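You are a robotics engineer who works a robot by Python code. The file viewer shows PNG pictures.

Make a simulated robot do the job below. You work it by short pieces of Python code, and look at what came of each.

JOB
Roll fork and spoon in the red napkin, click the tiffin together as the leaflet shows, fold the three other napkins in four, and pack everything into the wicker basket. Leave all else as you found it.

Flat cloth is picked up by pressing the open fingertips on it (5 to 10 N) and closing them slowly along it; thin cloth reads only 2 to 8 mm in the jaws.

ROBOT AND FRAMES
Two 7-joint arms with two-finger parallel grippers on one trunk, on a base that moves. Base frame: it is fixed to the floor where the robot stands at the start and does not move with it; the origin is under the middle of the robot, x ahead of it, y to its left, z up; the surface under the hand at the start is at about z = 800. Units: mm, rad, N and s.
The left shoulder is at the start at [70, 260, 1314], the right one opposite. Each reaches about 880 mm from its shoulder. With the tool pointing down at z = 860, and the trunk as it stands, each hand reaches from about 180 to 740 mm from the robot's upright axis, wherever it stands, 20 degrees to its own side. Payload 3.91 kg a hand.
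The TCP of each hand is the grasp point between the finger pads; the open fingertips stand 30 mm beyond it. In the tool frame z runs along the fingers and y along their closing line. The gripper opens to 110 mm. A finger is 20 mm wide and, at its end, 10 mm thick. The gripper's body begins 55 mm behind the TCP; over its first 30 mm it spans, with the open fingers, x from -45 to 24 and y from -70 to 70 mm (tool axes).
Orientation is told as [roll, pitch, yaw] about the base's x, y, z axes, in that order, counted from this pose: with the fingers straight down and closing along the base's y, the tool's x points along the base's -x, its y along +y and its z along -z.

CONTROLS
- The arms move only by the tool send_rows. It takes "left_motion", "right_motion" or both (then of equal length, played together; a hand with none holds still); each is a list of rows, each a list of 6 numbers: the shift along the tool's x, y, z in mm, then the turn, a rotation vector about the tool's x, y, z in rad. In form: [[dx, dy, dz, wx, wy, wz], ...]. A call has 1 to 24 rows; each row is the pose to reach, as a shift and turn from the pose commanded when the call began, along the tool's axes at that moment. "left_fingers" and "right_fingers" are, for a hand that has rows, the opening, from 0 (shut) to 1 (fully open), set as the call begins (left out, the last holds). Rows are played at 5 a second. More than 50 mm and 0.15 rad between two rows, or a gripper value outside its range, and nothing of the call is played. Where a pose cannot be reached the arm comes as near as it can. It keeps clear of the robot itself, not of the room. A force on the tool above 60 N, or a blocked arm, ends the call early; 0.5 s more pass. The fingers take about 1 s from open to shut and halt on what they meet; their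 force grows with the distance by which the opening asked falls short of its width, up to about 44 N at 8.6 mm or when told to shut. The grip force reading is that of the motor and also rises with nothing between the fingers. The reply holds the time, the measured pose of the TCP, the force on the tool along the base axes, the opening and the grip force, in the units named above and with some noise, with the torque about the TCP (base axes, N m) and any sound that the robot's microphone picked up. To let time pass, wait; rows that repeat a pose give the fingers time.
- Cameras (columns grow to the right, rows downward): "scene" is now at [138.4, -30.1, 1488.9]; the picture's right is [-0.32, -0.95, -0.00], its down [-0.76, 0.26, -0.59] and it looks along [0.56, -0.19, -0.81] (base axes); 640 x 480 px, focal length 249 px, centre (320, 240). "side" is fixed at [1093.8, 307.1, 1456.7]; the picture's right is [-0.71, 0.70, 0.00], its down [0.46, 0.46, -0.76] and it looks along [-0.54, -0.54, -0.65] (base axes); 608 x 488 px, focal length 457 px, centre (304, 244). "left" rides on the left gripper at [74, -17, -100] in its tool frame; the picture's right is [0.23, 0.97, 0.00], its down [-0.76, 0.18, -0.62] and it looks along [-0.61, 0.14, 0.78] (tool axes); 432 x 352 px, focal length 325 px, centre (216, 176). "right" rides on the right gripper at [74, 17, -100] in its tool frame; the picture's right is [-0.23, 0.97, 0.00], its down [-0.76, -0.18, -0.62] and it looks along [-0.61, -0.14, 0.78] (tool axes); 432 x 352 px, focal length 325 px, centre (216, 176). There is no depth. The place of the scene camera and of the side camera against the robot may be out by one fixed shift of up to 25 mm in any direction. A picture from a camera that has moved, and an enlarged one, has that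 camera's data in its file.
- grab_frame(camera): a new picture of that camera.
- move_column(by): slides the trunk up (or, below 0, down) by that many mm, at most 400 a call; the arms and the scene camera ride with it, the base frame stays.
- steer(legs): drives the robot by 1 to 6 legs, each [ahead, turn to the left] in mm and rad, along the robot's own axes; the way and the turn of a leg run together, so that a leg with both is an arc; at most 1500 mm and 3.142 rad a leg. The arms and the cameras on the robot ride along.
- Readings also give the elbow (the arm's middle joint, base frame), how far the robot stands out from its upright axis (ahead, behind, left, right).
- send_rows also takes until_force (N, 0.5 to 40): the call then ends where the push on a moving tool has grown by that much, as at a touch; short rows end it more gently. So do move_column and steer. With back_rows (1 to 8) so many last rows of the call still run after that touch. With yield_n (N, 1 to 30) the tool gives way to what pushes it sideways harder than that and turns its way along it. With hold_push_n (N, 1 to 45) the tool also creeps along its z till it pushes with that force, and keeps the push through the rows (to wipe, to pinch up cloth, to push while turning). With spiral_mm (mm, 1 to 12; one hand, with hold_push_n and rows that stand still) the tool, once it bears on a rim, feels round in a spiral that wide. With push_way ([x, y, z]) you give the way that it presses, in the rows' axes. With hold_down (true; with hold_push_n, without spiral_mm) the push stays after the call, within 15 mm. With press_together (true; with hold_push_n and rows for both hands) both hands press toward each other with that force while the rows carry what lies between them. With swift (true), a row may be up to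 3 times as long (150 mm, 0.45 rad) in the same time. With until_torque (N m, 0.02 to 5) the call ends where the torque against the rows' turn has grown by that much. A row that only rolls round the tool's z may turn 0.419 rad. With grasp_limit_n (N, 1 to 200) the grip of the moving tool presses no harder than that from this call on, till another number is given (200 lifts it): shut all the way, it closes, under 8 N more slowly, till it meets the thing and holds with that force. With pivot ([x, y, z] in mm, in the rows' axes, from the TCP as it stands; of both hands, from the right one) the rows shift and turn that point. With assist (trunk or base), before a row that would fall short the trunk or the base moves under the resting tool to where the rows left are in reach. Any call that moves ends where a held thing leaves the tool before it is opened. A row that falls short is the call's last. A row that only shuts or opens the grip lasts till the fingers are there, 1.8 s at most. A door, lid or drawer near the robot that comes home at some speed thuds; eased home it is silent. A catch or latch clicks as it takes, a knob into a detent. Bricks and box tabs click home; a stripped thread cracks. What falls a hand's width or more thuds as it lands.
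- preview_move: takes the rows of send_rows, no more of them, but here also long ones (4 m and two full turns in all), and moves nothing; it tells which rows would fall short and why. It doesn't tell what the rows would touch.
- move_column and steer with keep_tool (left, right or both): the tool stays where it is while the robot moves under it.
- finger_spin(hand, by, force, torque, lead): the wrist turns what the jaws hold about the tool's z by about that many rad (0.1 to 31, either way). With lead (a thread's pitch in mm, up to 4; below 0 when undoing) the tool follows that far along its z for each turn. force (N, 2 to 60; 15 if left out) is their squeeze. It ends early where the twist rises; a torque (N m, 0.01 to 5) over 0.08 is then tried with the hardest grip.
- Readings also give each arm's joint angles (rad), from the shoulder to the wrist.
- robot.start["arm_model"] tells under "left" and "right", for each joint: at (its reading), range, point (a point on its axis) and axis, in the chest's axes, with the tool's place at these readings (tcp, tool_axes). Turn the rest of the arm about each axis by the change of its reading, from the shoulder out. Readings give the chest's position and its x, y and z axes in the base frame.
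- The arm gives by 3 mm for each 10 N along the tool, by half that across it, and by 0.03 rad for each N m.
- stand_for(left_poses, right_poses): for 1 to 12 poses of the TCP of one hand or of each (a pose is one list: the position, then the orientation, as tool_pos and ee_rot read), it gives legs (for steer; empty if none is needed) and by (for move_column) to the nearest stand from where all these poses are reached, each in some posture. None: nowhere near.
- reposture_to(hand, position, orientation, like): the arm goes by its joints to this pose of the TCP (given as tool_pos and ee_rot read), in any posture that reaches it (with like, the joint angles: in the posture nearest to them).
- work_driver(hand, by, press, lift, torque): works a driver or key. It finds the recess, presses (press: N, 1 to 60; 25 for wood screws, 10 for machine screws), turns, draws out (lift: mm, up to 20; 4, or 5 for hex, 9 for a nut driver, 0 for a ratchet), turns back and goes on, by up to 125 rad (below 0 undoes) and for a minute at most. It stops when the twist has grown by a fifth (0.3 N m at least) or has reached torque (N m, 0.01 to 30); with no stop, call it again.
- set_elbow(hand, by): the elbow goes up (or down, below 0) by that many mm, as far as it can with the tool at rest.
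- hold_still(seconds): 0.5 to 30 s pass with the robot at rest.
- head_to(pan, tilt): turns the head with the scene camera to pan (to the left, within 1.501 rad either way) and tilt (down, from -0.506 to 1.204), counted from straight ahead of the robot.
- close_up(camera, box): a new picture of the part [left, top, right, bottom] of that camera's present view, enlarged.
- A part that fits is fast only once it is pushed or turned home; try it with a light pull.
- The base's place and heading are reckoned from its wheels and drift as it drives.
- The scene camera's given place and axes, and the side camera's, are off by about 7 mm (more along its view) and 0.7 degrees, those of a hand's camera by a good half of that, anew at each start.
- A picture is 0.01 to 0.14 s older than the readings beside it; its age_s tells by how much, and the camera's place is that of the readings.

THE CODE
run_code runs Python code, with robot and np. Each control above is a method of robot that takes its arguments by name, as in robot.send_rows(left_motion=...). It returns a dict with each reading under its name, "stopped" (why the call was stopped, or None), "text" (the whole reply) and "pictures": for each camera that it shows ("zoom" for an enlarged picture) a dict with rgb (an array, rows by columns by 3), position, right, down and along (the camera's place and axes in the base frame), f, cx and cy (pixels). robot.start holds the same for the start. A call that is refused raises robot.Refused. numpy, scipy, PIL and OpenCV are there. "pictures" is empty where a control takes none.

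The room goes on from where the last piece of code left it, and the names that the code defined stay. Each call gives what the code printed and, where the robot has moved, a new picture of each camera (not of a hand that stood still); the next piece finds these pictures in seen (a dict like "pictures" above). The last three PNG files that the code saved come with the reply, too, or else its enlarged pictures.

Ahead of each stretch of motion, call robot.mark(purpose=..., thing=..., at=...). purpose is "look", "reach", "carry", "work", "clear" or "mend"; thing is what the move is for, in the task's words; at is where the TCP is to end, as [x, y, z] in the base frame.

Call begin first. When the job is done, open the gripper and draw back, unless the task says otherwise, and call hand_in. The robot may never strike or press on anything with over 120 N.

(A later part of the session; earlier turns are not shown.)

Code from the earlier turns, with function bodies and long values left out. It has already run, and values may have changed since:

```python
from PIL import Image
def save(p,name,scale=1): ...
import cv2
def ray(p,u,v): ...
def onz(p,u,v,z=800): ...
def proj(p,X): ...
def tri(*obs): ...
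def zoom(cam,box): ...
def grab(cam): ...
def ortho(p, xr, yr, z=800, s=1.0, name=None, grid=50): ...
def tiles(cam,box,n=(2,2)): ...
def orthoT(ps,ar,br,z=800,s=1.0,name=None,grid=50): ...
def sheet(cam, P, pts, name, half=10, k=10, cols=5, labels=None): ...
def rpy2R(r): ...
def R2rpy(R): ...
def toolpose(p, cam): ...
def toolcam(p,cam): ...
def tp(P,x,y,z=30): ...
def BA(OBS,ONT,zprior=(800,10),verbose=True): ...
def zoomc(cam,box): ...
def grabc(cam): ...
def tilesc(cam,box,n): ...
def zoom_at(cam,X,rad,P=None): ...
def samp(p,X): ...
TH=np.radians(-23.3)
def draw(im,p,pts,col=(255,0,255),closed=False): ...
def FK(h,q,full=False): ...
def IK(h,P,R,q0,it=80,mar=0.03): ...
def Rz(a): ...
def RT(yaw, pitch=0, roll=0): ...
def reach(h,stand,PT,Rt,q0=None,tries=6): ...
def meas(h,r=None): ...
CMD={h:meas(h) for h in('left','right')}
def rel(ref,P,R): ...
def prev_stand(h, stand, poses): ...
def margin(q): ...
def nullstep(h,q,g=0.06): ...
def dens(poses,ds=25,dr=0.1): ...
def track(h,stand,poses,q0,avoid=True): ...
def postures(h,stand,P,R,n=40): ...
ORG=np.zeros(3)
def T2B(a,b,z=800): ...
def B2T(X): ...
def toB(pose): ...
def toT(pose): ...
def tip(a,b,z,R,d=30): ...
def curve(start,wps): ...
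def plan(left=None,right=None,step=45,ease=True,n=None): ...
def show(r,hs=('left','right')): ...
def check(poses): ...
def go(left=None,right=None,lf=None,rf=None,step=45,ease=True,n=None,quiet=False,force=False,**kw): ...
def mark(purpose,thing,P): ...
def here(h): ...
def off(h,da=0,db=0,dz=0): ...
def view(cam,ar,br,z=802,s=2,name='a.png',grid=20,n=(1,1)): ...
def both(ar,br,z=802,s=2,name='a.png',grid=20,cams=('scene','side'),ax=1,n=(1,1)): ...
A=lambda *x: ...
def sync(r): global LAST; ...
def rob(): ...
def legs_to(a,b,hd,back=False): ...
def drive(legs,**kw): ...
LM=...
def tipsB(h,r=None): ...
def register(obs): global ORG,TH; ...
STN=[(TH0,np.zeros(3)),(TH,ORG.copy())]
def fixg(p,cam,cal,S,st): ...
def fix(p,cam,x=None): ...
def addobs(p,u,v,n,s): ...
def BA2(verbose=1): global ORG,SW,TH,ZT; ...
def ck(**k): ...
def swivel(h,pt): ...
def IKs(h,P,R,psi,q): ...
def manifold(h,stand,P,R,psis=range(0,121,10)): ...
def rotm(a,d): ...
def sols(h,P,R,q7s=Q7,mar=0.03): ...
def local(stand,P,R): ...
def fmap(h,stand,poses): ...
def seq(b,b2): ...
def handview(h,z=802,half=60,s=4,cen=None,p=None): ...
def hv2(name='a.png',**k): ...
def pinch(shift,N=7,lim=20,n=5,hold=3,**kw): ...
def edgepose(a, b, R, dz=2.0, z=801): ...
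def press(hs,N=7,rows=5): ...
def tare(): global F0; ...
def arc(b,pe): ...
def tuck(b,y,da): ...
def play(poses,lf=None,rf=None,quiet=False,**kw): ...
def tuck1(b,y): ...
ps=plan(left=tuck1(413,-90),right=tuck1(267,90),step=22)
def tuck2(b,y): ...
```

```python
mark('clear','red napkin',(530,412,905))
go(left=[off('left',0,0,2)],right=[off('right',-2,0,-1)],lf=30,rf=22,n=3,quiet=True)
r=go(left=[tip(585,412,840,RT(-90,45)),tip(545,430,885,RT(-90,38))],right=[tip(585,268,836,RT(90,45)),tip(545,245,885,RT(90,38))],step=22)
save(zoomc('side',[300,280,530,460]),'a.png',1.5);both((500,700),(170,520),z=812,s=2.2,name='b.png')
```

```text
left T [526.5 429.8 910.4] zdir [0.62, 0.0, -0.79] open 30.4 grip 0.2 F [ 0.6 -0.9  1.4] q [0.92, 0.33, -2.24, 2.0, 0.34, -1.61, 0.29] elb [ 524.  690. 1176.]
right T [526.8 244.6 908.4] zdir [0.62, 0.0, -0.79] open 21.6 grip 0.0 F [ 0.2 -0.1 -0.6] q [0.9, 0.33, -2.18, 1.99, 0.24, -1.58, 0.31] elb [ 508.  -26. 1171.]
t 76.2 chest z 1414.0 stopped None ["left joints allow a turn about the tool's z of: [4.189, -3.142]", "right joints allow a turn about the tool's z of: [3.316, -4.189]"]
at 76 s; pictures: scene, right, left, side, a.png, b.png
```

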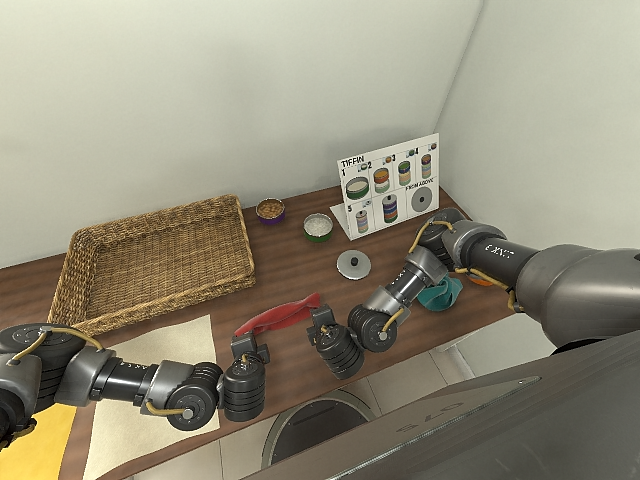

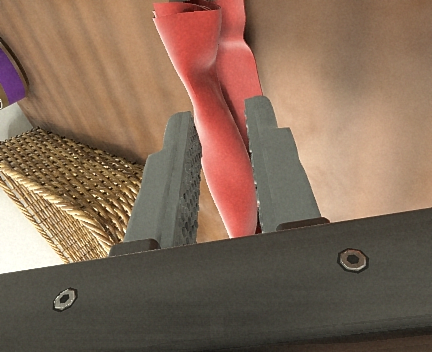

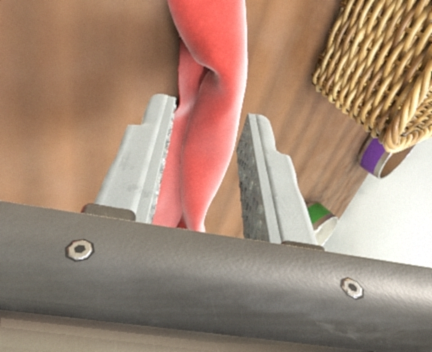

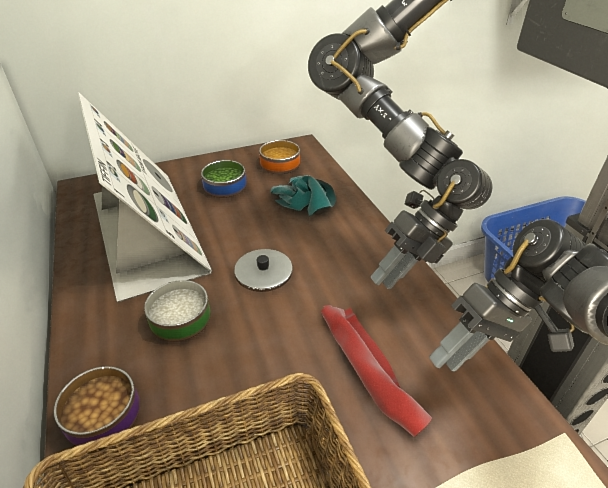

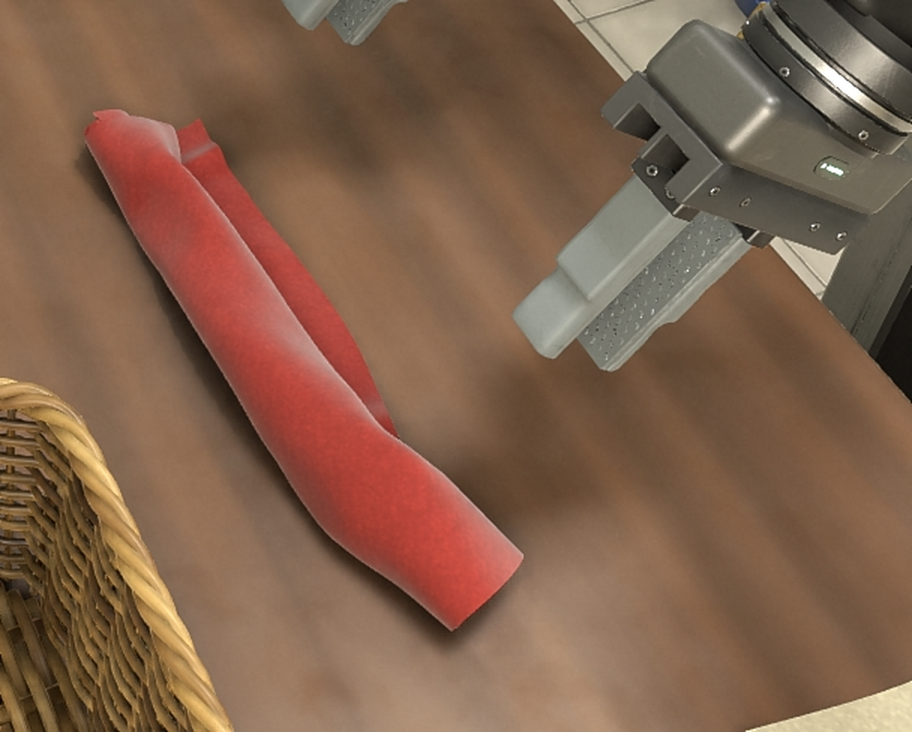

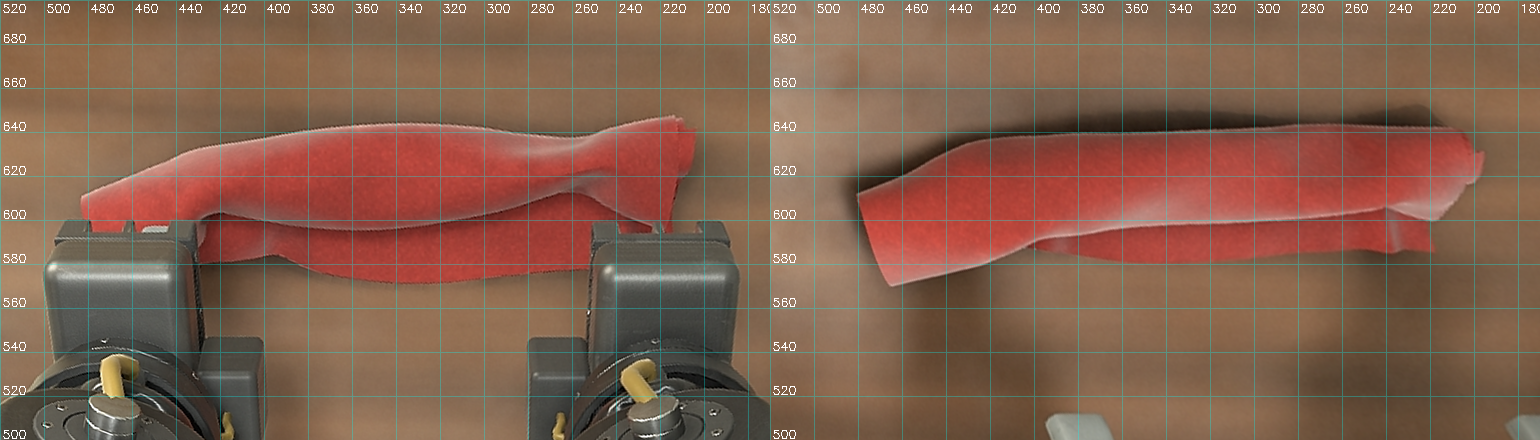

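```python
PT=[(A(471,-352,866),RT(90)),(A(471,-352,940),RT(90)),(A(643,-301,866),RT(90)),(A(660,-50,990),RT(90)),(A(835,116,912),RT(90)),(A(835,116,1040),RT(90)),(A(982,266,866),RT(90)),(A(982,266,1020),RT(90)),(A(705,49,845),RT(90)),(A(889,116,1060),RT(90)),(A(889,116,925),RT(90))]
for stn in[(280,338,0,1340),(280,338,15,1414),(280,338,15,1340),(290,345,20,1370)]:
    print(stn);fmap('right',stn,PT)
Psc=grabc('scene');Psd=grabc('side')
X,e=tri((Psd,80,93),(Psc,337,160));print('leaflet top left',B2T(X),e)
```

```text
(280, 338, 0, 1340)
                      -3        -2        -1        0         1         2         3
 471 -352  866 p   0 | iiiiiii                 ddd        iiiii                  i |
 471 -352  940 p   0 |                           i    iiiiiii                      |
 643 -301  866 p   0 | ddiiiiiiiiiiii             ddOOO        iiiiii              |
 660  -50  990 p   0 |                                           i                 |
 835  116  912 p   0 |              dddd                     OOOO                  |
 835  116 1040 p   0 |                                         OOO                 |
 982  266  866 p   0 |                                                             |
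 982  266 1020 p   0 |           ddddddddddddd                                     |
 705   49  845 p   0 |          dddddddd                     OOOO                  |
 889  116 1060 p   0 |                                       OOOO                  |
 889  116  925 p   0 |        ddddddddddddddd              OOOOO          i        |
(280, 338, 15, 1414)
                      -3        -2        -1        0         1         2         3
 471 -352  866 p   0 | iiiiiiiiiiiiii  iiiiiiddd      dOO        iii  iiiiiiiiiiii |
 471 -352  940 p   0 | iiiiii                i         iii  ii                iiii |
 643 -301  866 p   0 | iiiiiiiiiiiiiiiiiiiiiidddddddddOO         iiiiiiiiiiiiiiiii |
 660  -50  990 p   0 |                                       O i                   |
 835  116  912 p   0 |       dddddddddddddddi               dOOOO       iiii       |
 835  116 1040 p   0 |                                          OO     i           |
 982  266  866 p   0 |                dd                                           |
 982  266 1020 p   0 |    ddddddddddddddddddddddddddd    OOOOOOOO            iiiii |
 705   49  845 p   0 |    dddddddddddddiiiii              ddOOOO      iiiii        |
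 889  116 1060 p   0 |                                        OOO      iii         |
 889  116  925 p   0 |     dddddddddddddddddddi           dOOOOO         iiiiii    |
(280, 338, 15, 1340)
                      -3        -2        -1        0         1         2         3
 471 -352  866 p   0 | iiiiii                i         iii  ii                iiii |
 471 -352  940 p   0 |                                 iiiii                       |
 643 -301  866 p   0 | iiiiiiiiiii               ddd         iiiiii              i |
 660  -50  990 p   0 |                                                             |
 835  116  912 p   0 |                                         OOO     ii          |
 835  116 1040 p   0 |                                           O    i            |
 982  266  866 p   0 |      ddddddddddddddddddddddd         OOOO             iiiii |
 982  266 1020 p   0 |                                      OOOOOO          iiiiii |
 705   49  845 p   0 |          ddddii                        OO     ii            |
 889  116 1060 p   0 |                                         OO      iii         |
 889  116  925 p   0 |                                       OOOO       iiii       |
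(290, 345, 20, 1370)
                      -3        -2        -1        0         1         2         3
 471 -352  866 p   0 | iiiiiiiiii         iii           dO               iiiiiiiii |
 471 -352  940 p   0 |                                  iiiii                      |
 643 -301  866 p   0 | iiiiiiiiiiiii          iiddd            iiiii          iiii |
 660  -50  990 p   0 |                                                             |
 835  116  912 p   0 |                                        dOO      iii         |
 835  116 1040 p   0 |                                           O   ii            |
 982  266  866 p   0 | iiidddddddddddddddddddddddddddddddOOOOOOOO            iiiii |
 982  266 1020 p   0 |                                       OOOOO         iiiii   |
 705   49  845 p   0 |       ddddddiiii                     ddO     iii            |
 889  116 1060 p   0 |                                          O     ii           |
 889  116  925 p   0 |                                       OOOO      iiii        |
leaflet top left [ 913.8   44.9 1168.2] [54.2, 54.2]
at 76 s; pictures: none, as the robot has not moved
```

```python
PT=[(A(471,-352,866),RT(90)),(A(475,-352,935),RT(90)),(A(643,-301,866),RT(90)),(A(650,-280,940),RT(90)),(A(680,-50,960),RT(90)),(A(760,110,990),RT(90)),(A(835,116,912),RT(90)),(A(835,116,990),RT(90)),(A(889,116,925),RT(90)),(A(889,116,880),RT(90))]
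for stn in[(170,338,-1,1414),(170,338,-1,1380),(200,338,-1,1414),(220,338,-1,1414)]:
    print(stn);fmap('right',stn,PT)
z1=zoomc('scene',[325,120,450,245]);z2=zoomc('side',[60,80,230,310]);save(z1,'a.png');save(z2,'b.png')
```

```text
(170, 338, -1, 1414)
                      -3        -2        -1        0         1         2         3
 471 -352  866 p   0 | iiiiiiiiiiiiiiiiiidddddddddOOOOO         iiiiiiiiiiiiiiiiii |
 475 -352  935 p   0 | iiiiiiiiiiiiii          ddddOOO        iiiiii           ddd |
 643 -301  866 p   0 | ddddddddddddddddd          OOOOOOO             ii         i |
 650 -280  940 p   0 | ddddddddddiiiiiiiddddddddddOOOOOO           iiiiiiiiiiiiddd |
 680  -50  960 p   0 |        ddddddddd                  dOOOO       iiiii         |
 760  110  990 p   0 |         ddddddddddddd               OOOOOO        i         |
 835  116  912 p   0 |         ddddddddddddd                                       |
 835  116  990 p   0 |   ddddddddddddddddddddddddd       OOOOO             iiiiii  |
 889  116  925 p   0 |                                                             |
 889  116  880 p   0 |                                                             |
(170, 338, -1, 1380)
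                      -3        -2        -1        0         1         2         3
 471 -352  866 p   0 | iiiiiiiiiiiiiiii      ddddddOOO         iiiiiii      iiiiii |
 475 -352  935 p   0 | iiiiiiiii                 ddOO        iiiiii                |
 643 -301  866 p   0 | dddddddddddddddddddddddddOOOOOOOO            iiiiiiiiiiiiii |
 650 -280  940 p   0 | dddddddddiiiiiiiiii       ddOOOOO          iiiiiii        d |
 680  -50  960 p   0 |                                    OOOO       iii           |
 760  110  990 p   0 |                                      OOOOO                  |
 835  116  912 p   0 |      ddddddddddddddddddd            OO               ii     |
 835  116  990 p   0 |  ddddddddddddddddddddddddddd    OOOOOOOO            iiiiiii |
 889  116  925 p   0 |                                                             |
 889  116  880 p   0 |                                                             |
(200, 338, -1, 1414)
                      -3        -2        -1        0         1         2         3
 471 -352  866 p   0 | iiiiiiiiiiiiiiiiiiidddddddddOOOO         iiiiiiiiiiiiiiiiii |
 475 -352  935 p   0 | iiiiiiiiiiii            ddddOO        iiiiii            ddd |
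 643 -301  866 p   0 | ddddddddddddddddddddddddddOOOOOOOO           iiiiiiiiiiiiii |
 650 -280  940 p   0 | dddddddiiiiiiiiiiii      dddOOOOO          iiiiiii       dd |
 680  -50  960 p   0 |          dddd                      OOOO      iiii           |
 760  110  990 p   0 |             ddddd                    OOOOO                  |
 835  116  912 p   0 |   ddddddddddddddddddddddddd      OOOOOOO            iiiiiii |
 835  116  990 p   0 |  ddddddddddddddddddddddddddd     OOOOOOOO          iiiiiiii |
 889  116  925 p   0 |                                                             |
 889  116  880 p   0 |                                                             |
(220, 338, -1, 1414)
                      -3        -2        -1        0         1         2         3
 471 -352  866 p   0 | iiiiiiiiiiiiiiiiiiidddddddddOOO         iiiiiiiiiiiiiiiiiii |
 475 -352  935 p   0 | iiiiiiiiiii             dddddO        iiiii             ddi |
 643 -301  866 p   0 | ddddiiiiiiiiiidddddddddddddOOOOOOO          iiiiiiiiiiiiiii |
 650 -280  940 p   0 | ddddddiiiiiiiiiii         dddOOOO         iiiiiii         d |
 680  -50  960 p   0 |                                     OOO      iii            |
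 760  110  990 p   0 |                                       OOOO                  |
 835  116  912 p   0 | ddddddddddddddddddddddddddddddddOOOOOOOO           iiiiiiii |
 835  116  990 p   0 |    ddddddddddddddddddddddd         OOOOOO          i        |
 889  116  925 p   0 |         ddddddddddddd                                       |
 889  116  880 p   0 |                                                             |
at 76 s; pictures: a.png, b.png
```

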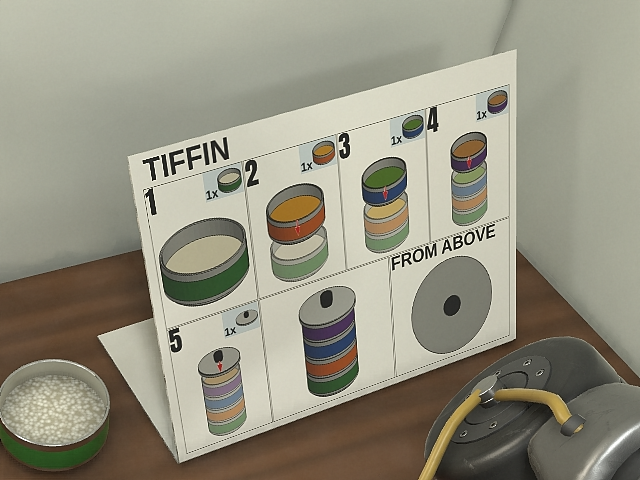

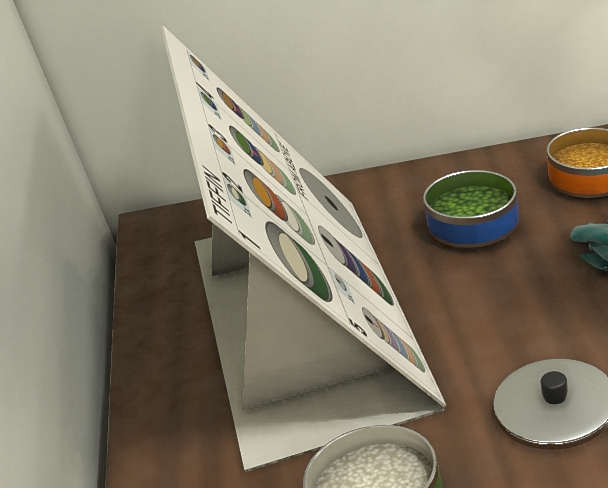

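```python
X1,e1=tri((z1,128,157),(z2,210,218));X2,e2=tri((z1,517,50),(z2,165,27));X3,e3=tri((z1,180,462),(z2,445,406));print(B2T(X1),B2T(X2),B2T(X3),e1,e2,e3)
RW=53.7
def tinpose(a,b,zrim,psi,side=1,tilt=20,depth=13):
    # psi: bearing (deg) toward which the fingers lean; side=+1 pinches the wall on the left of that bearing
    R=Rz(np.radians(psi))@RT(180,tilt);n=Rz(np.radians(psi))@A(0,side,0)
    return tip(a+RW*n[0],b+RW*n[1],zrim-depth,R)
PT=[tinpose(525,-352,850,-60),tinpose(525,-352,930,-60),tinpose(697,-301,850,-40),tinpose(690,-290,950,-40),tinpose(720,-80,980,-20),tinpose(790,110,1010,0),tinpose(889,116,896,0),tinpose(889,116,970,0),tip(889,116,896,RT(180,20)),tinpose(1036,266,850,0,-1),tinpose(1036,266,1000,0,-1),tinpose(889,116,1010,0,-1),tip(705,49,815,RT(180,20)),tip(800,100,1040,RT(180,20)),tip(889,116,1040,RT(180,20))]
for stn in[(280,338,-1,1414),(280,338,-1,1360),(270,338,12,1400)]:
    print(stn);fmap('right',stn,PT)
```

```text
[ 955.8   23.2 1063.3] [ 980.2 -394.3 1063.7] [806.4  12.5 804.3] [0.5, 0.5] [1.2, 1.2] [0.1, 0.1]
(280, 338, -1, 1414)
                      -3        -2        -1        0         1         2         3
 566 -316  865 p  10 | iiiiiiiiiiiiddddddddddddOOO         iiiiiiiiiiiiiiiiiiiiiii |
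 566 -316  945 p  10 | iiiiiiiii          ddddddO       iiiiiii          diiiiiiii |
 724 -253  865 p  15 | dddddddddddddddddddddOOOOO         iiiiiiiiiiiiiiiiiiiiiiii |
 717 -242  965 p  15 | iiiiiiiii         dddddOO        iiiiiii          ddddddddd |
 729  -26  995 p  19 | dddi                       OO    i                        d |
 780  164 1025 p  20 | ddddd                       OO                              |
 879  170  911 p  20 | dddddddddddddddddddOOOOOOOO                        dddddddd |
 879  170  985 p  20 | ddddddddddddd      ddOOOOOOO                       dddddddd |
 879  116  924 p  20 | dddddddddddddddddddOOOOOOO                      ddddddddddd |
1026  212  865 p  20 |                                                             |
1026  212 1015 p  20 | ddddddddddd           OOO            iiiii           dddddd |
 879   62 1025 p  20 | ddddddd             dOOOOO                         dddddddd |
 695   49  843 p  20 | dddddddddddddddddOOOOOOO                          ddddddddd |
 790  100 1068 p  20 |                            O                                |
 879  116 1068 p  20 | dddddd                 OOOO                            dddd |
(280, 338, -1, 1360)
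                      -3        -2        -1        0         1         2         3
 566 -316  865 p  10 | iiiiiiiiiiiiiiiidddddddddO        iiiiiiiiiiiiiiiiiiiiiiiii |
 566 -316  945 p  10 | iiii                   dd      iiiii                  dddii |
 724 -253  865 p  15 | iiiiiiidddddddddddddddOOO         iiiiiiiiiiiiiiiiidddddddd |
 717 -242  965 p  15 | iiiii                 ddOO      iiiii                dddddd |
 729  -26  995 p  19 | d                            O                              |
 780  164 1025 p  20 |                              OO                             |
 879  170  911 p  20 | dddddddddddddddddddddOOOOOOO                    ddddddddddd |
 879  170  985 p  20 | ddddddddd              OOOOO                          ddddd |
 879  116  924 p  20 | dddddddddddd      ddOOOOOOO                      dddddddddd |
1026  212  865 p  20 |                                                             |
1026  212 1015 p  20 | ddddddddddddddddOOOOOOOOOO                    ii     dddddd |
 879   62 1025 p  20 | ddd                   OOOO                             dddd |
 695   49  843 p  20 | ddddddddddddddddddddOOOOO                  dddddddddddddddd |
 790  100 1068 p  20 |                             O                               |
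 879  116 1068 p  20 |                         OOOO                                |
(270, 338, 12, 1400)
                      -3        -2        -1        0         1         2         3
 566 -316  865 p  10 | iiiiiiiiiiiiiiiiddddddddddO        iiiiiiiiiiiiiiiiiiiiiiii |
 566 -316  945 p  10 | iiiii             iiii     iiiiiiiii              iiiiiiiii |
 724 -253  865 p  15 | iiiiiiiiiiiddddddddddddOO         iiiiiiiiiiiiiiiiiiiiiiiii |
 717 -242  965 p  15 | iiiii              ddddd      iiiiii               ddiiiiii |
 729  -26  995 p  19 |                            d  i                             |
 780  164 1025 p  20 | ddd                           O                             |
 879  170  911 p  20 | dddddddddddddddddddddOOOOOO        i          ddddddddddddd |
 879  170  985 p  20 | ddddddddd              dOOOO                           dddd |
 879  116  924 p  20 | dddddddddddddddddddddOOOOO        ii       dddddddddddddddd |
1026  212  865 p  20 | ddddddddd               O            iii                ddd |
1026  212 1015 p  20 | dddddddddddddddddddOOOOOOO          iiiiii iiiidddddddddddd |
 879   62 1025 p  20 | dii                   dOO      iii                    ddddd |
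 695   49  843 p  20 | ddddddddddddddddddOOOOO         iii                  dddddd |
 790  100 1068 p  20 |                             O                               |
 879  116 1068 p  20 | d                        OO     i                           |
at 76 s; pictures: none, as the robot has not moved
```

```python
mark('reach','tiffin',(625,335,908))
r=drive([[102,float(np.radians(13))]])
STN.append((TH,ORG.copy()));CUR=len(STN)-1
Psc=grabc('scene');Pr=grabc('right');Pl=grabc('left')
LM['leafTL']=B2T(X1);LM['leafTR']=B2T(X2)
names=['wFR','wNR','tNR','knob','leaf','leafTL','leafTR']
sheet('scene',Psc,[proj(Psc,T2B(*LM[n])) for n in names],'a.png',labels=names,cols=4)
```

```text
left T [592.9 518.2 910.5] zdir [0.6, 0.15, -0.79] open 30.4 grip 0.1 F [ 0.8 -0.8  1.6] q [0.92, 0.33, -2.24, 2.0, 0.34, -1.61, 0.29] elb [ 532.  772. 1175.]
right T [636.1 338.3 909.6] zdir [0.6, 0.15, -0.79] open 21.6 grip 0.0 F [ 0.1 -0.6 -0.3] q [0.89, 0.33, -2.17, 1.99, 0.24, -1.58, 0.31] elb [ 682.   70. 1171.]
t 77.6 chest z 1414.1 stopped None []
robot (array([ 265.9,  345.4, 1414.1]), np.float64(12.40080358959624))
at 78 s; pictures: scene, right, left, side, a.png
```

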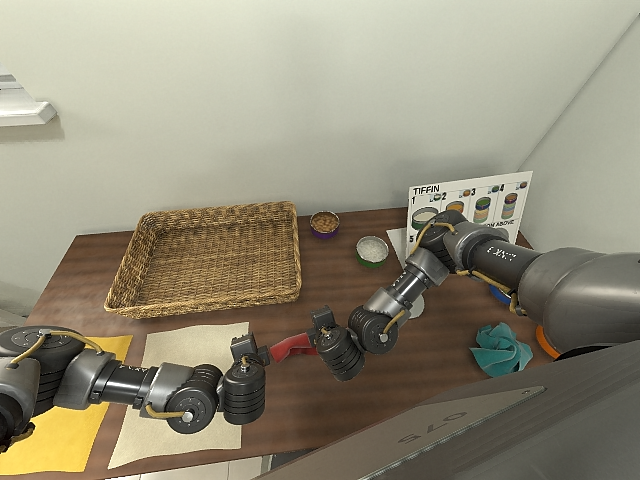

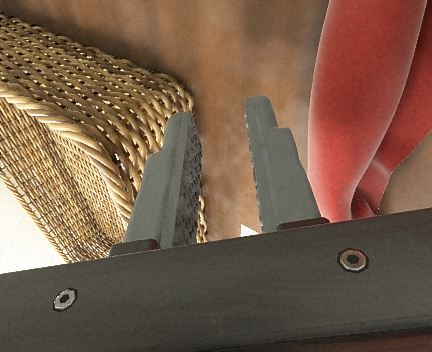

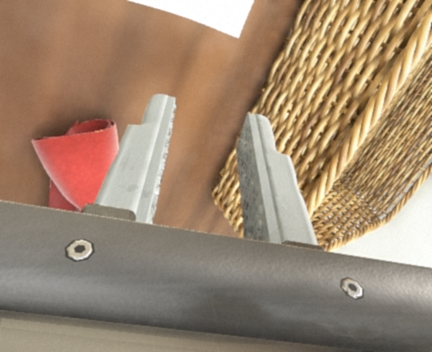

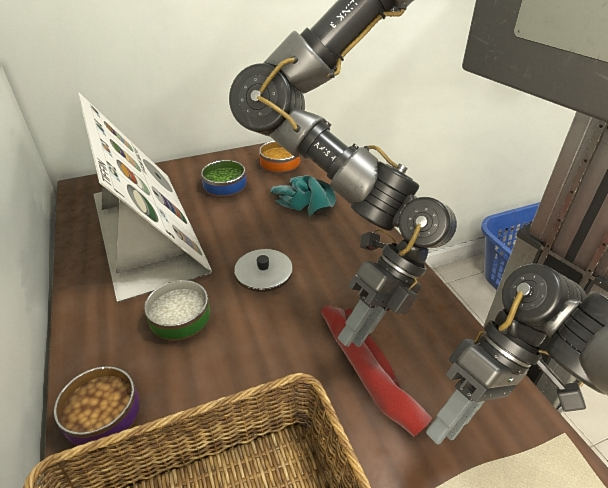

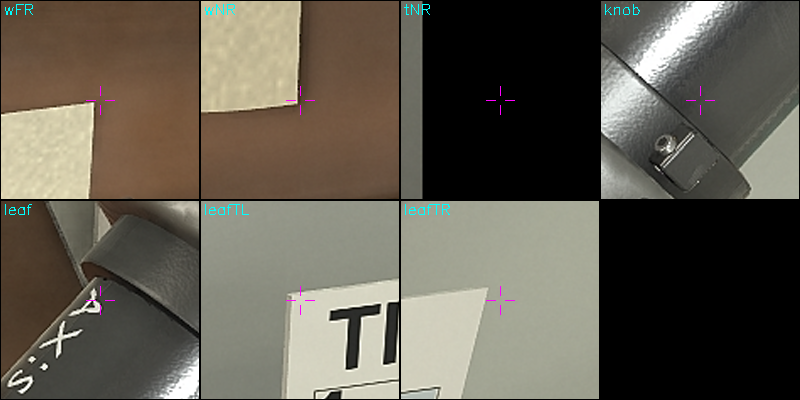

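```python
def add_sheet(Pp,names,picks,s=0.35,half=10,k=10):
    for n,(x,y) in picks.items():
        c=2*half*k;u,v=proj(Pp,T2B(*LM[n]))+A(x%c-c/2,y%c-c/2)/k;addobs(Pp,u,v,n,s)
add_sheet(Psc,names,{'wFR':(94,102),'wNR':(298,103),'leafTL':(288,293),'leafTR':(488,288)})
for p,u,v,n in[(z1,128,157,'leafTL'),(z2,210,218,'leafTL'),(z1,517,50,'leafTR'),(z2,165,27,'leafTR')]: addobs(p,u,v,n,2.0)
addobs(Pl,240,38.5,'wFR',1.5)
BA2()
def rimfit(p,a,b,z,ro=55.0,w=2.4,rng=8,mask=None,s=4,show_=True):
    H=75;im=orthoT(p,(a-H,a+H),(b-H,b+H),z,s,None,0);g=cv2.GaussianBlur(im.astype(np.float32),(0,0),1.2)
    gx=cv2.Sobel(g,cv2.CV_32F,1,0,ksize=3)/8;gy=cv2.Sobel(g,cv2.CV_32F,0,1,ksize=3)/8
    t=np.linspace(0,2*np.pi,240,endpoint=False)
    if mask is not None: t=t[mask(np.degrees(t))]
    def sc(x):
        tot=0
        for rr,sg in((ro,-1),(ro-w,1)):
            aa=x[0]+rr*np.cos(t);bb=x[1]+rr*np.sin(t);mx=((b+H-bb)*s).astype(np.float32)[None];my=((a+H-aa)*s).astype(np.float32)[None]
            d=-cv2.remap(gx,mx,my,1)[0]*np.sin(t)[:,None]-cv2.remap(gy,mx,my,1)[0]*np.cos(t)[:,None]
            tot+=np.tanh(sg*d.mean(1)/12).mean()
        return tot
    best=max(((sc((a+i,b+j)),a+i,b+j) for i in np.arange(-rng,rng+.1,1) for j in np.arange(-rng,rng+.1,1)))
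    best=max(((sc((best[1]+i,best[2]+j)),best[1]+i,best[2]+j) for i in np.arange(-1,1.1,.2) for j in np.arange(-1,1.1,.2)))
    for k in range(0,len(t),4):
        cv2.circle(im,(int(round((b+H-best[2]-ro*np.sin(t[k]))*s)),int(round((a+H-best[1]-ro*np.cos(t[k]))*s))),1,(255,0,255),-1)
    return A(best[1],best[2]),round(float(best[0]),2),im
TIN={'green':A(889,116),'purple':A(1036,266),'blue':A(697,-301),'orange':A(525,-352)}
ims=[]
for k,c in TIN.items():
    for cam in('scene','side'):
        if cam=='scene' and k in('blue','orange'):continue
        z=zoom_at(cam,T2B(*c,835),85)
        o=[rimfit(z,*c,zz) for zz in(846,850)];print(k,cam,[(x[0],x[1]) for x in o]);ims.append(cv2.resize(o[1][2],None,fx=.7,fy=.7))
Image.fromarray(np.vstack([np.hstack(ims[:3]),np.hstack(ims[3:])])).save('a.png')
```

```text
scene [-0.3  0.  16.1] [0.12, 0.31, 0.34]
side [ 2.1 -5.5 -1.7] [0.46, 0.06, 0.38]
left [5.  1.8 3.1] [0.36, -0.12, 0.11]
right [-3.1 -0.4  6.7] [-0.46, -0.13, -0.02]
S [ 9.2 14.8 -2.7] z 800.0 TH -23.51 [-5.6  1.3  0. ]
[('right', 0, 'fix', [-1.1, 4.2]), ('left', 2, 'wFR', [-2.4, -0.5])]
green scene [(array([890.8, 116.8]), 0.54), (array([887. , 116.8]), 0.72)]
green side [(array([887.8, 112.8]), 0.52), (array([889.2, 118.4]), 0.76)]
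purple scene [(array([1036.8,  266.2]), 1.1), (array([1033.6,  267. ]), 1.44)]
purple side [(array([1035.2,  264.6]), 0.93), (array([1035.,  268.]), 1.3)]
blue side [(array([ 696.4, -303.6]), 0.93), (array([ 698.2, -296.4]), 1.34)]
orange side [(array([ 524.4, -356.2]), 0.75), (array([ 526.2, -349.2]), 0.84)]
at 78 s; pictures: a.png
```

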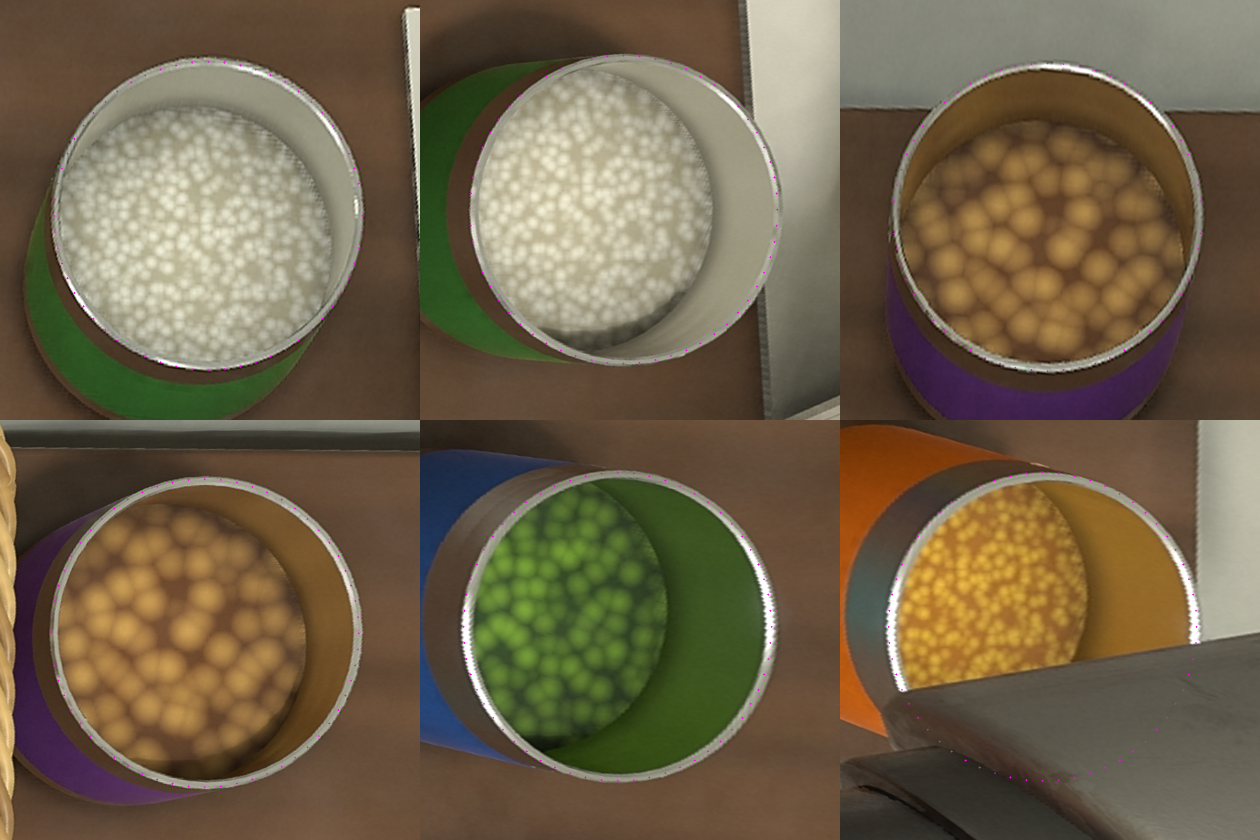

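```python
TIN={'green':A(888.5,116.8),'purple':A(1035,267),'blue':A(697.6,-298.8),'orange':A(525.6,-351.5)};ZR=848.7;RW=54.1
def tinpose(a,b,zrim,psi,side=1,tilt=25,depth=12):
    R=Rz(np.radians(psi))@RT(180,tilt);n=Rz(np.radians(psi))@A(0,side,0)
    return tip(a+RW*n[0],b+RW*n[1],zrim-depth,R)
W=[(A(700,100,925),Rz(np.radians(-15))@RT(130,30)),(A(665,-170,935),Rz(np.radians(-45))@RT(170,27)),tinpose(*TIN['orange'],ZR+40,-60)]
W2=[tinpose(*TIN['orange'],ZR,-60),tinpose(540,-340,ZR+75,-58),tinpose(680,-200,ZR+85,-35),tinpose(750,20,ZR+85,-10),tinpose(*TIN['green'],ZR+75,0),tinpose(*TIN['green'],ZR+45,0)]
print(check(plan(right=W+W2)))
mark('reach','orange tin',tuple(W2[0][0]))
r=go(right=W,rf=24)
p=grabc('right');o=rimfit(p,*TIN['orange'],ZR,55.3);print(o[:2]);Image.fromarray(o[2]).save('a.png')
```

```text
every row is in reach
right T [ 568.6 -312.2  903.9] zdir [0.21, -0.37, -0.91] open 24.4 grip 0.0 F [-0.  -0.2 -0.3] q [-0.08, 0.15, 1.45, 1.65, -0.7, -1.3, -2.6] elb [ 384.   16. 1046.]
t 81.6 chest z 1414.2 stopped None ["right joints allow a turn about the tool's z of: [6.283, -2.269]"]
(array([ 524.8, -349.9]), 0.67)
at 82 s; pictures: scene, right, side, a.png
```

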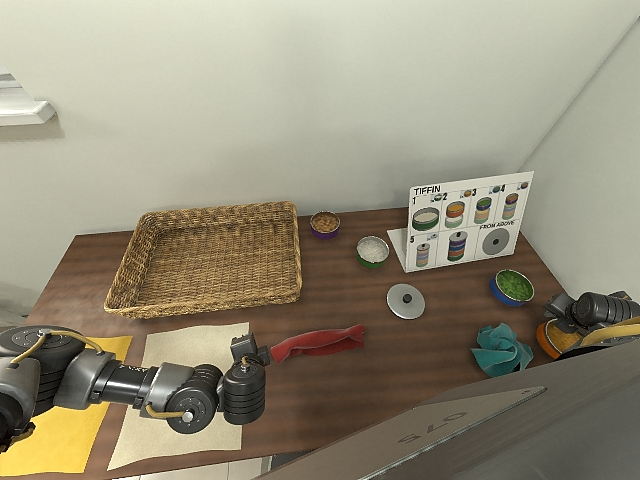

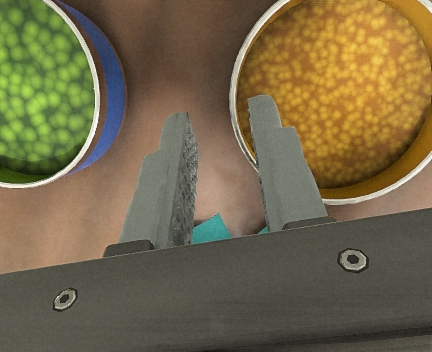

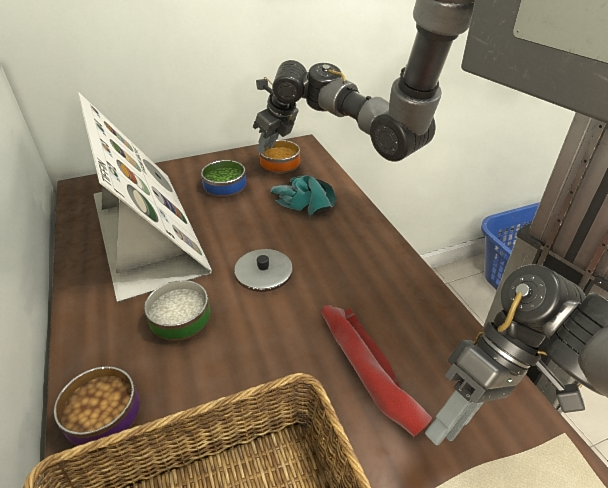

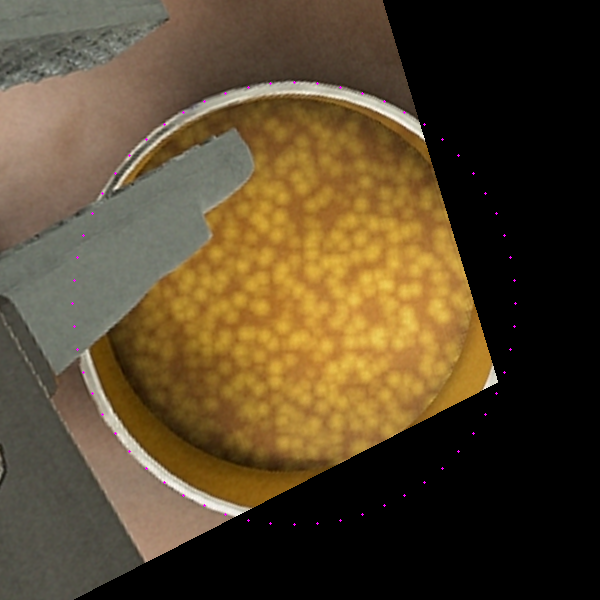

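```python
c=A(524.9,-350.4)
W2=[tinpose(*c,ZR+60,-60),tinpose(600,-310,ZR+85,-50),tinpose(690,-180,ZR+85,-32),tinpose(745,20,ZR+85,-10),tinpose(770,100,ZR+85,0)]
print(check(plan(right=[tinpose(*c,ZR,-60)]+W2+[tinpose(*TIN['green'],ZR+70,0),tinpose(*TIN['green'],ZR+42,0)])))
r=go(right=[tinpose(*c,ZR,-60)],step=20)
r=go(right=[off('right')],rf=0,grasp_limit_n=200)
def heldfit(zrim,side=1,psi=0):
    P_,R_t=toT(meas('right'));t=P_+30*R_t[:,2];n=Rz(np.radians(psi))@A(0,side,0)
    o=rimfit(grabc('right'),*(t-RW*n)[:2],zrim,55.3,3.0);return o
o=heldfit(ZR,1,-60);print(o[:2]);Image.fromarray(o[2]).save('a.png')
```

```text
every row is in reach
right T [ 564.  -312.5  863.3] zdir [0.21, -0.37, -0.91] open 24.4 grip 0.0 F [ 0.  -0.1 -0.3] q [-0.18, 0.16, 1.32, 1.54, -0.55, -1.15, -2.59] elb [ 354.    7. 1050.]
t 82.6 chest z 1414.2 stopped None ["right joints allow a turn about the tool's z of: [6.283, -2.443]"]
right T [ 564.  -312.6  863.4] zdir [0.21, -0.37, -0.91] open 3.6 grip 44.2 F [-0.5 -0.6 -0.2] q [-0.18, 0.16, 1.32, 1.54, -0.55, -1.15, -2.59] elb [ 354.    7. 1050.]
t 83.3 chest z 1414.1 stopped None ["right joints allow a turn about the tool's z of: [6.283, -2.443]"]
(array([ 522.4, -345.3]), 0.26)
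at 83 s; pictures: scene, right, side, a.png
```

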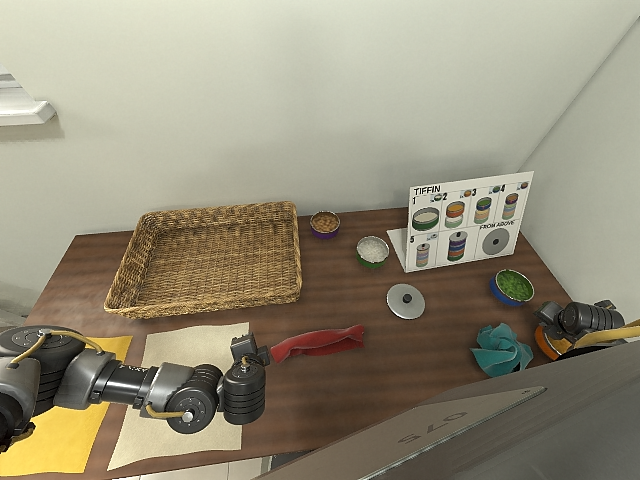

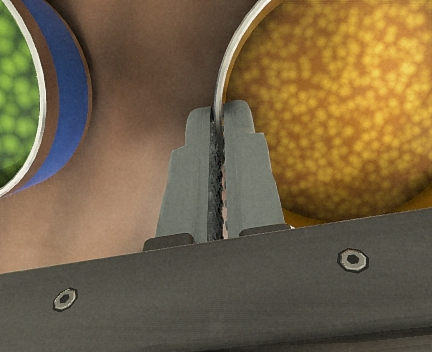

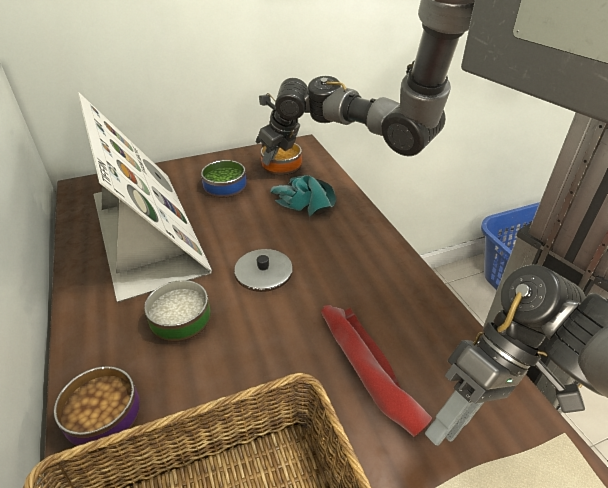

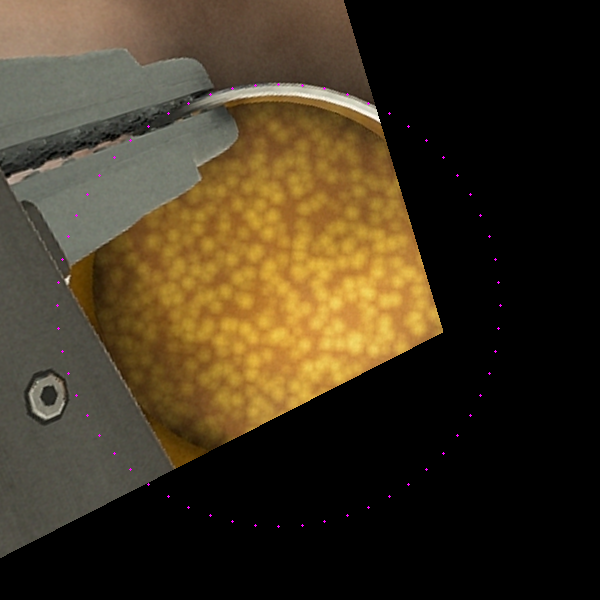

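```python
mark('carry','orange tin',tuple(tinpose(*TIN['green'],ZR+45,0)[0]))
g=TIN['green']
r=go(right=[tinpose(*c,ZR+45,-60),tinpose(590,-315,ZR+85,-50),tinpose(690,-180,ZR+88,-32),tinpose(745,20,ZR+88,-10),tinpose(800,108,ZR+85,-2),tinpose(g[0]+3,g[1],ZR+72,0)],step=38)
print(r['right_ft_torque'])
zs=zoom_at('scene',T2B(*g,890),95);zd=zoom_at('side',T2B(*g,885),95);save(zs,'a.png',1.3);save(zd,'b.png',1.3)
```

```text
right T [880.  171.6 935. ] zdir [0.42, 0.0, -0.91] open 3.6 grip 44.3 F [-0.  -0.2 -2.4] q [0.82, 0.68, -1.17, 1.57, -1.03, -0.87, -0.9] elb [ 667.  -55. 1210.]
t 89.0 chest z 1413.3 stopped None ["right joints allow a turn about the tool's z of: [6.283, -2.793]"]
[0.12, -0.06, -0.01]
at 89 s; pictures: scene, right, side, a.png, b.png
```

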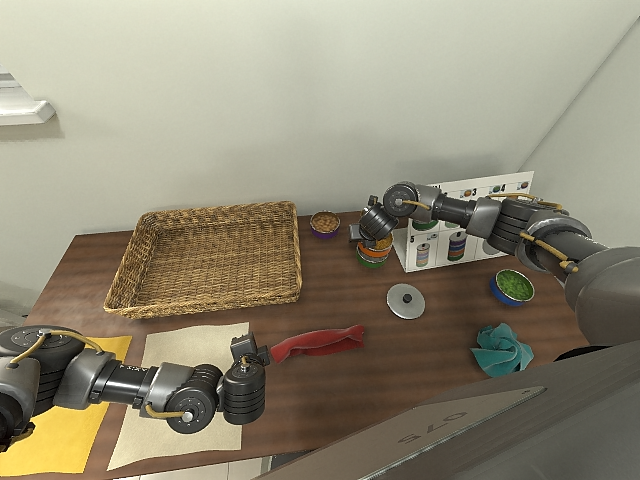

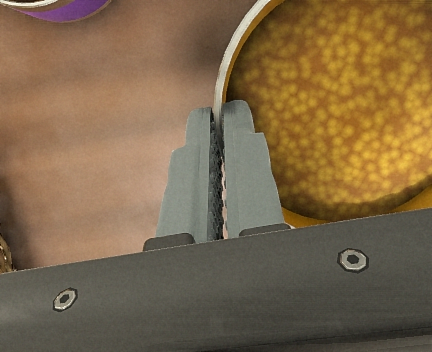

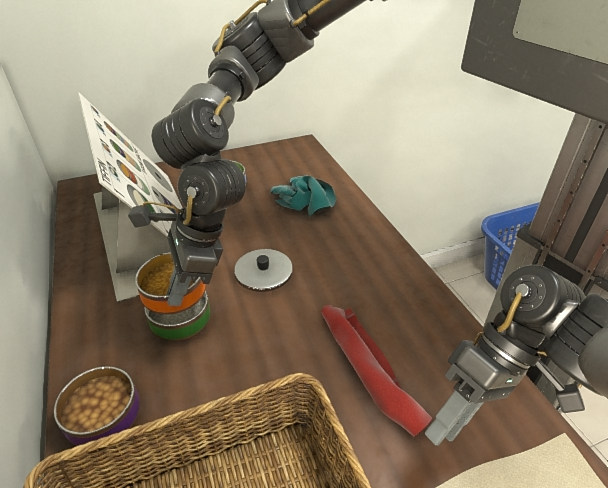

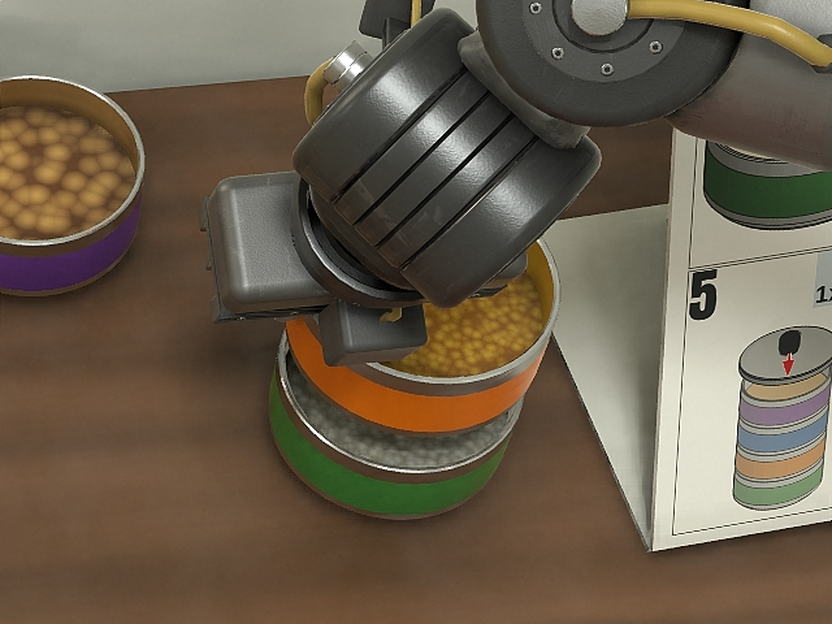

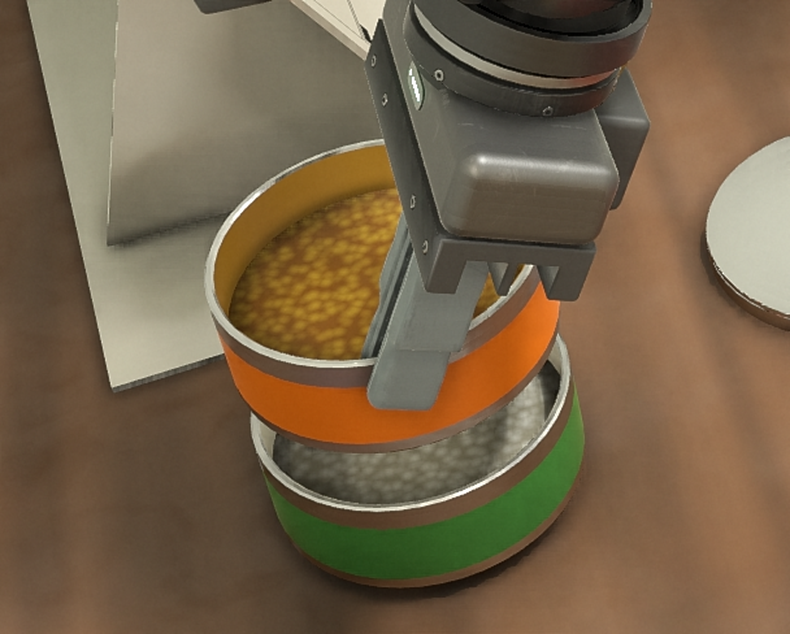

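```python
from scipy.optimize import minimize
def circ(x,r,t):
    n=A(x[3]/55,x[4]/55);return T2B(x[0]+r*np.cos(t),x[1]+r*np.sin(t),x[2]+r*(n[0]*np.cos(t)+n[1]*np.sin(t)))
def rim3(ps,x0,r=53.8,free=(0,1,2,3,4),name=None,rng=7):
    t=np.linspace(0,2*np.pi,180,endpoint=False);G=[]
    for p in ps:
        d=(T2B(*x0[:3])-p['position'])@p['along'];k=p['f']/d
        G.append((cv2.GaussianBlur(p['rgb'].min(2).astype(np.float32),(0,0),max(.6,.6*k)),2.7*k))
    def sc(x):
        tot=0
        for p,(g,dl) in zip(ps,G):
            uv=proj(p,circ(x,r,t))-.5;tg=np.roll(uv,-1,0)-np.roll(uv,1,0);n=np.c_[tg[:,1],-tg[:,0]];n/=np.linalg.norm(n,axis=1)[:,None]
            f=lambda w:cv2.remap(g,w[None,:,0].astype(np.float32),w[None,:,1].astype(np.float32),1,borderMode=cv2.BORDER_REPLICATE)[0]
            c0=f(uv);tot+=np.tanh(np.maximum(0,np.minimum(c0-f(uv+dl*n),c0-f(uv-dl*n)))/45).mean()
        return tot
    x0=A(*x0);cand=sorted([(-sc(x0+A(i,j,k,0,0)),i,j,k) for i in np.arange(-rng,rng+.1,1.75) for j in np.arange(-rng,rng+.1,1.75) for k in((-3,-1.5,0,1.5,3) if 2 in free else(0,))])[:5];best=None
    for _,i,j,k in cand:
        xs=x0+A(i,j,k,0,0);fr=list(free)
        def fn(y): x=xs.copy();x[fr]=y;return -sc(x)
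        o=minimize(fn,xs[fr],method='Nelder-Mead',options=dict(initial_simplex=np.vstack([xs[fr],xs[fr]+np.eye(len(fr))]),xatol=.05,fatol=1e-4))
        if best is None or o.fun<best[0]: x=xs.copy();x[fr]=o.x;best=(o.fun,x)
    if name:
        ims=[]
        for p in ps:
            im=p['rgb'].copy()
            for u,v in proj(p,circ(best[1],r,t[::3])): cv2.circle(im,(int(u),int(v)),1,(255,0,255),-1)
            ims.append(cv2.resize(im,(int(im.shape[1]*488/im.shape[0]),488)))
        Image.fromarray(np.hstack(ims)).save(name)
    return best[1],round(-best[0],2)
pr=grabc('right')
xo,s=rim3([zs,zd,pr],(886,117,919,0,0),name='a.png');print('held',xo,s)
print('held, fixed cams',rim3([zs,zd],xo,rng=2))
xg,s=rim3([zs,zd],(*g,847.5,0,0),free=(0,1,2),name='b.png',rng=3.5);print('green',xg,s)
```

```text
held [888.6 118.9 921.3   1.8  -0.9] 0.83
held, fixed cams (array([888.9, 116.6, 919.3,   1.5,  -1. ]), np.float64(0.82))
green [888.7 116.4 846.9   0.    0. ] 0.77
at 89 s; pictures: a.png, b.png
```

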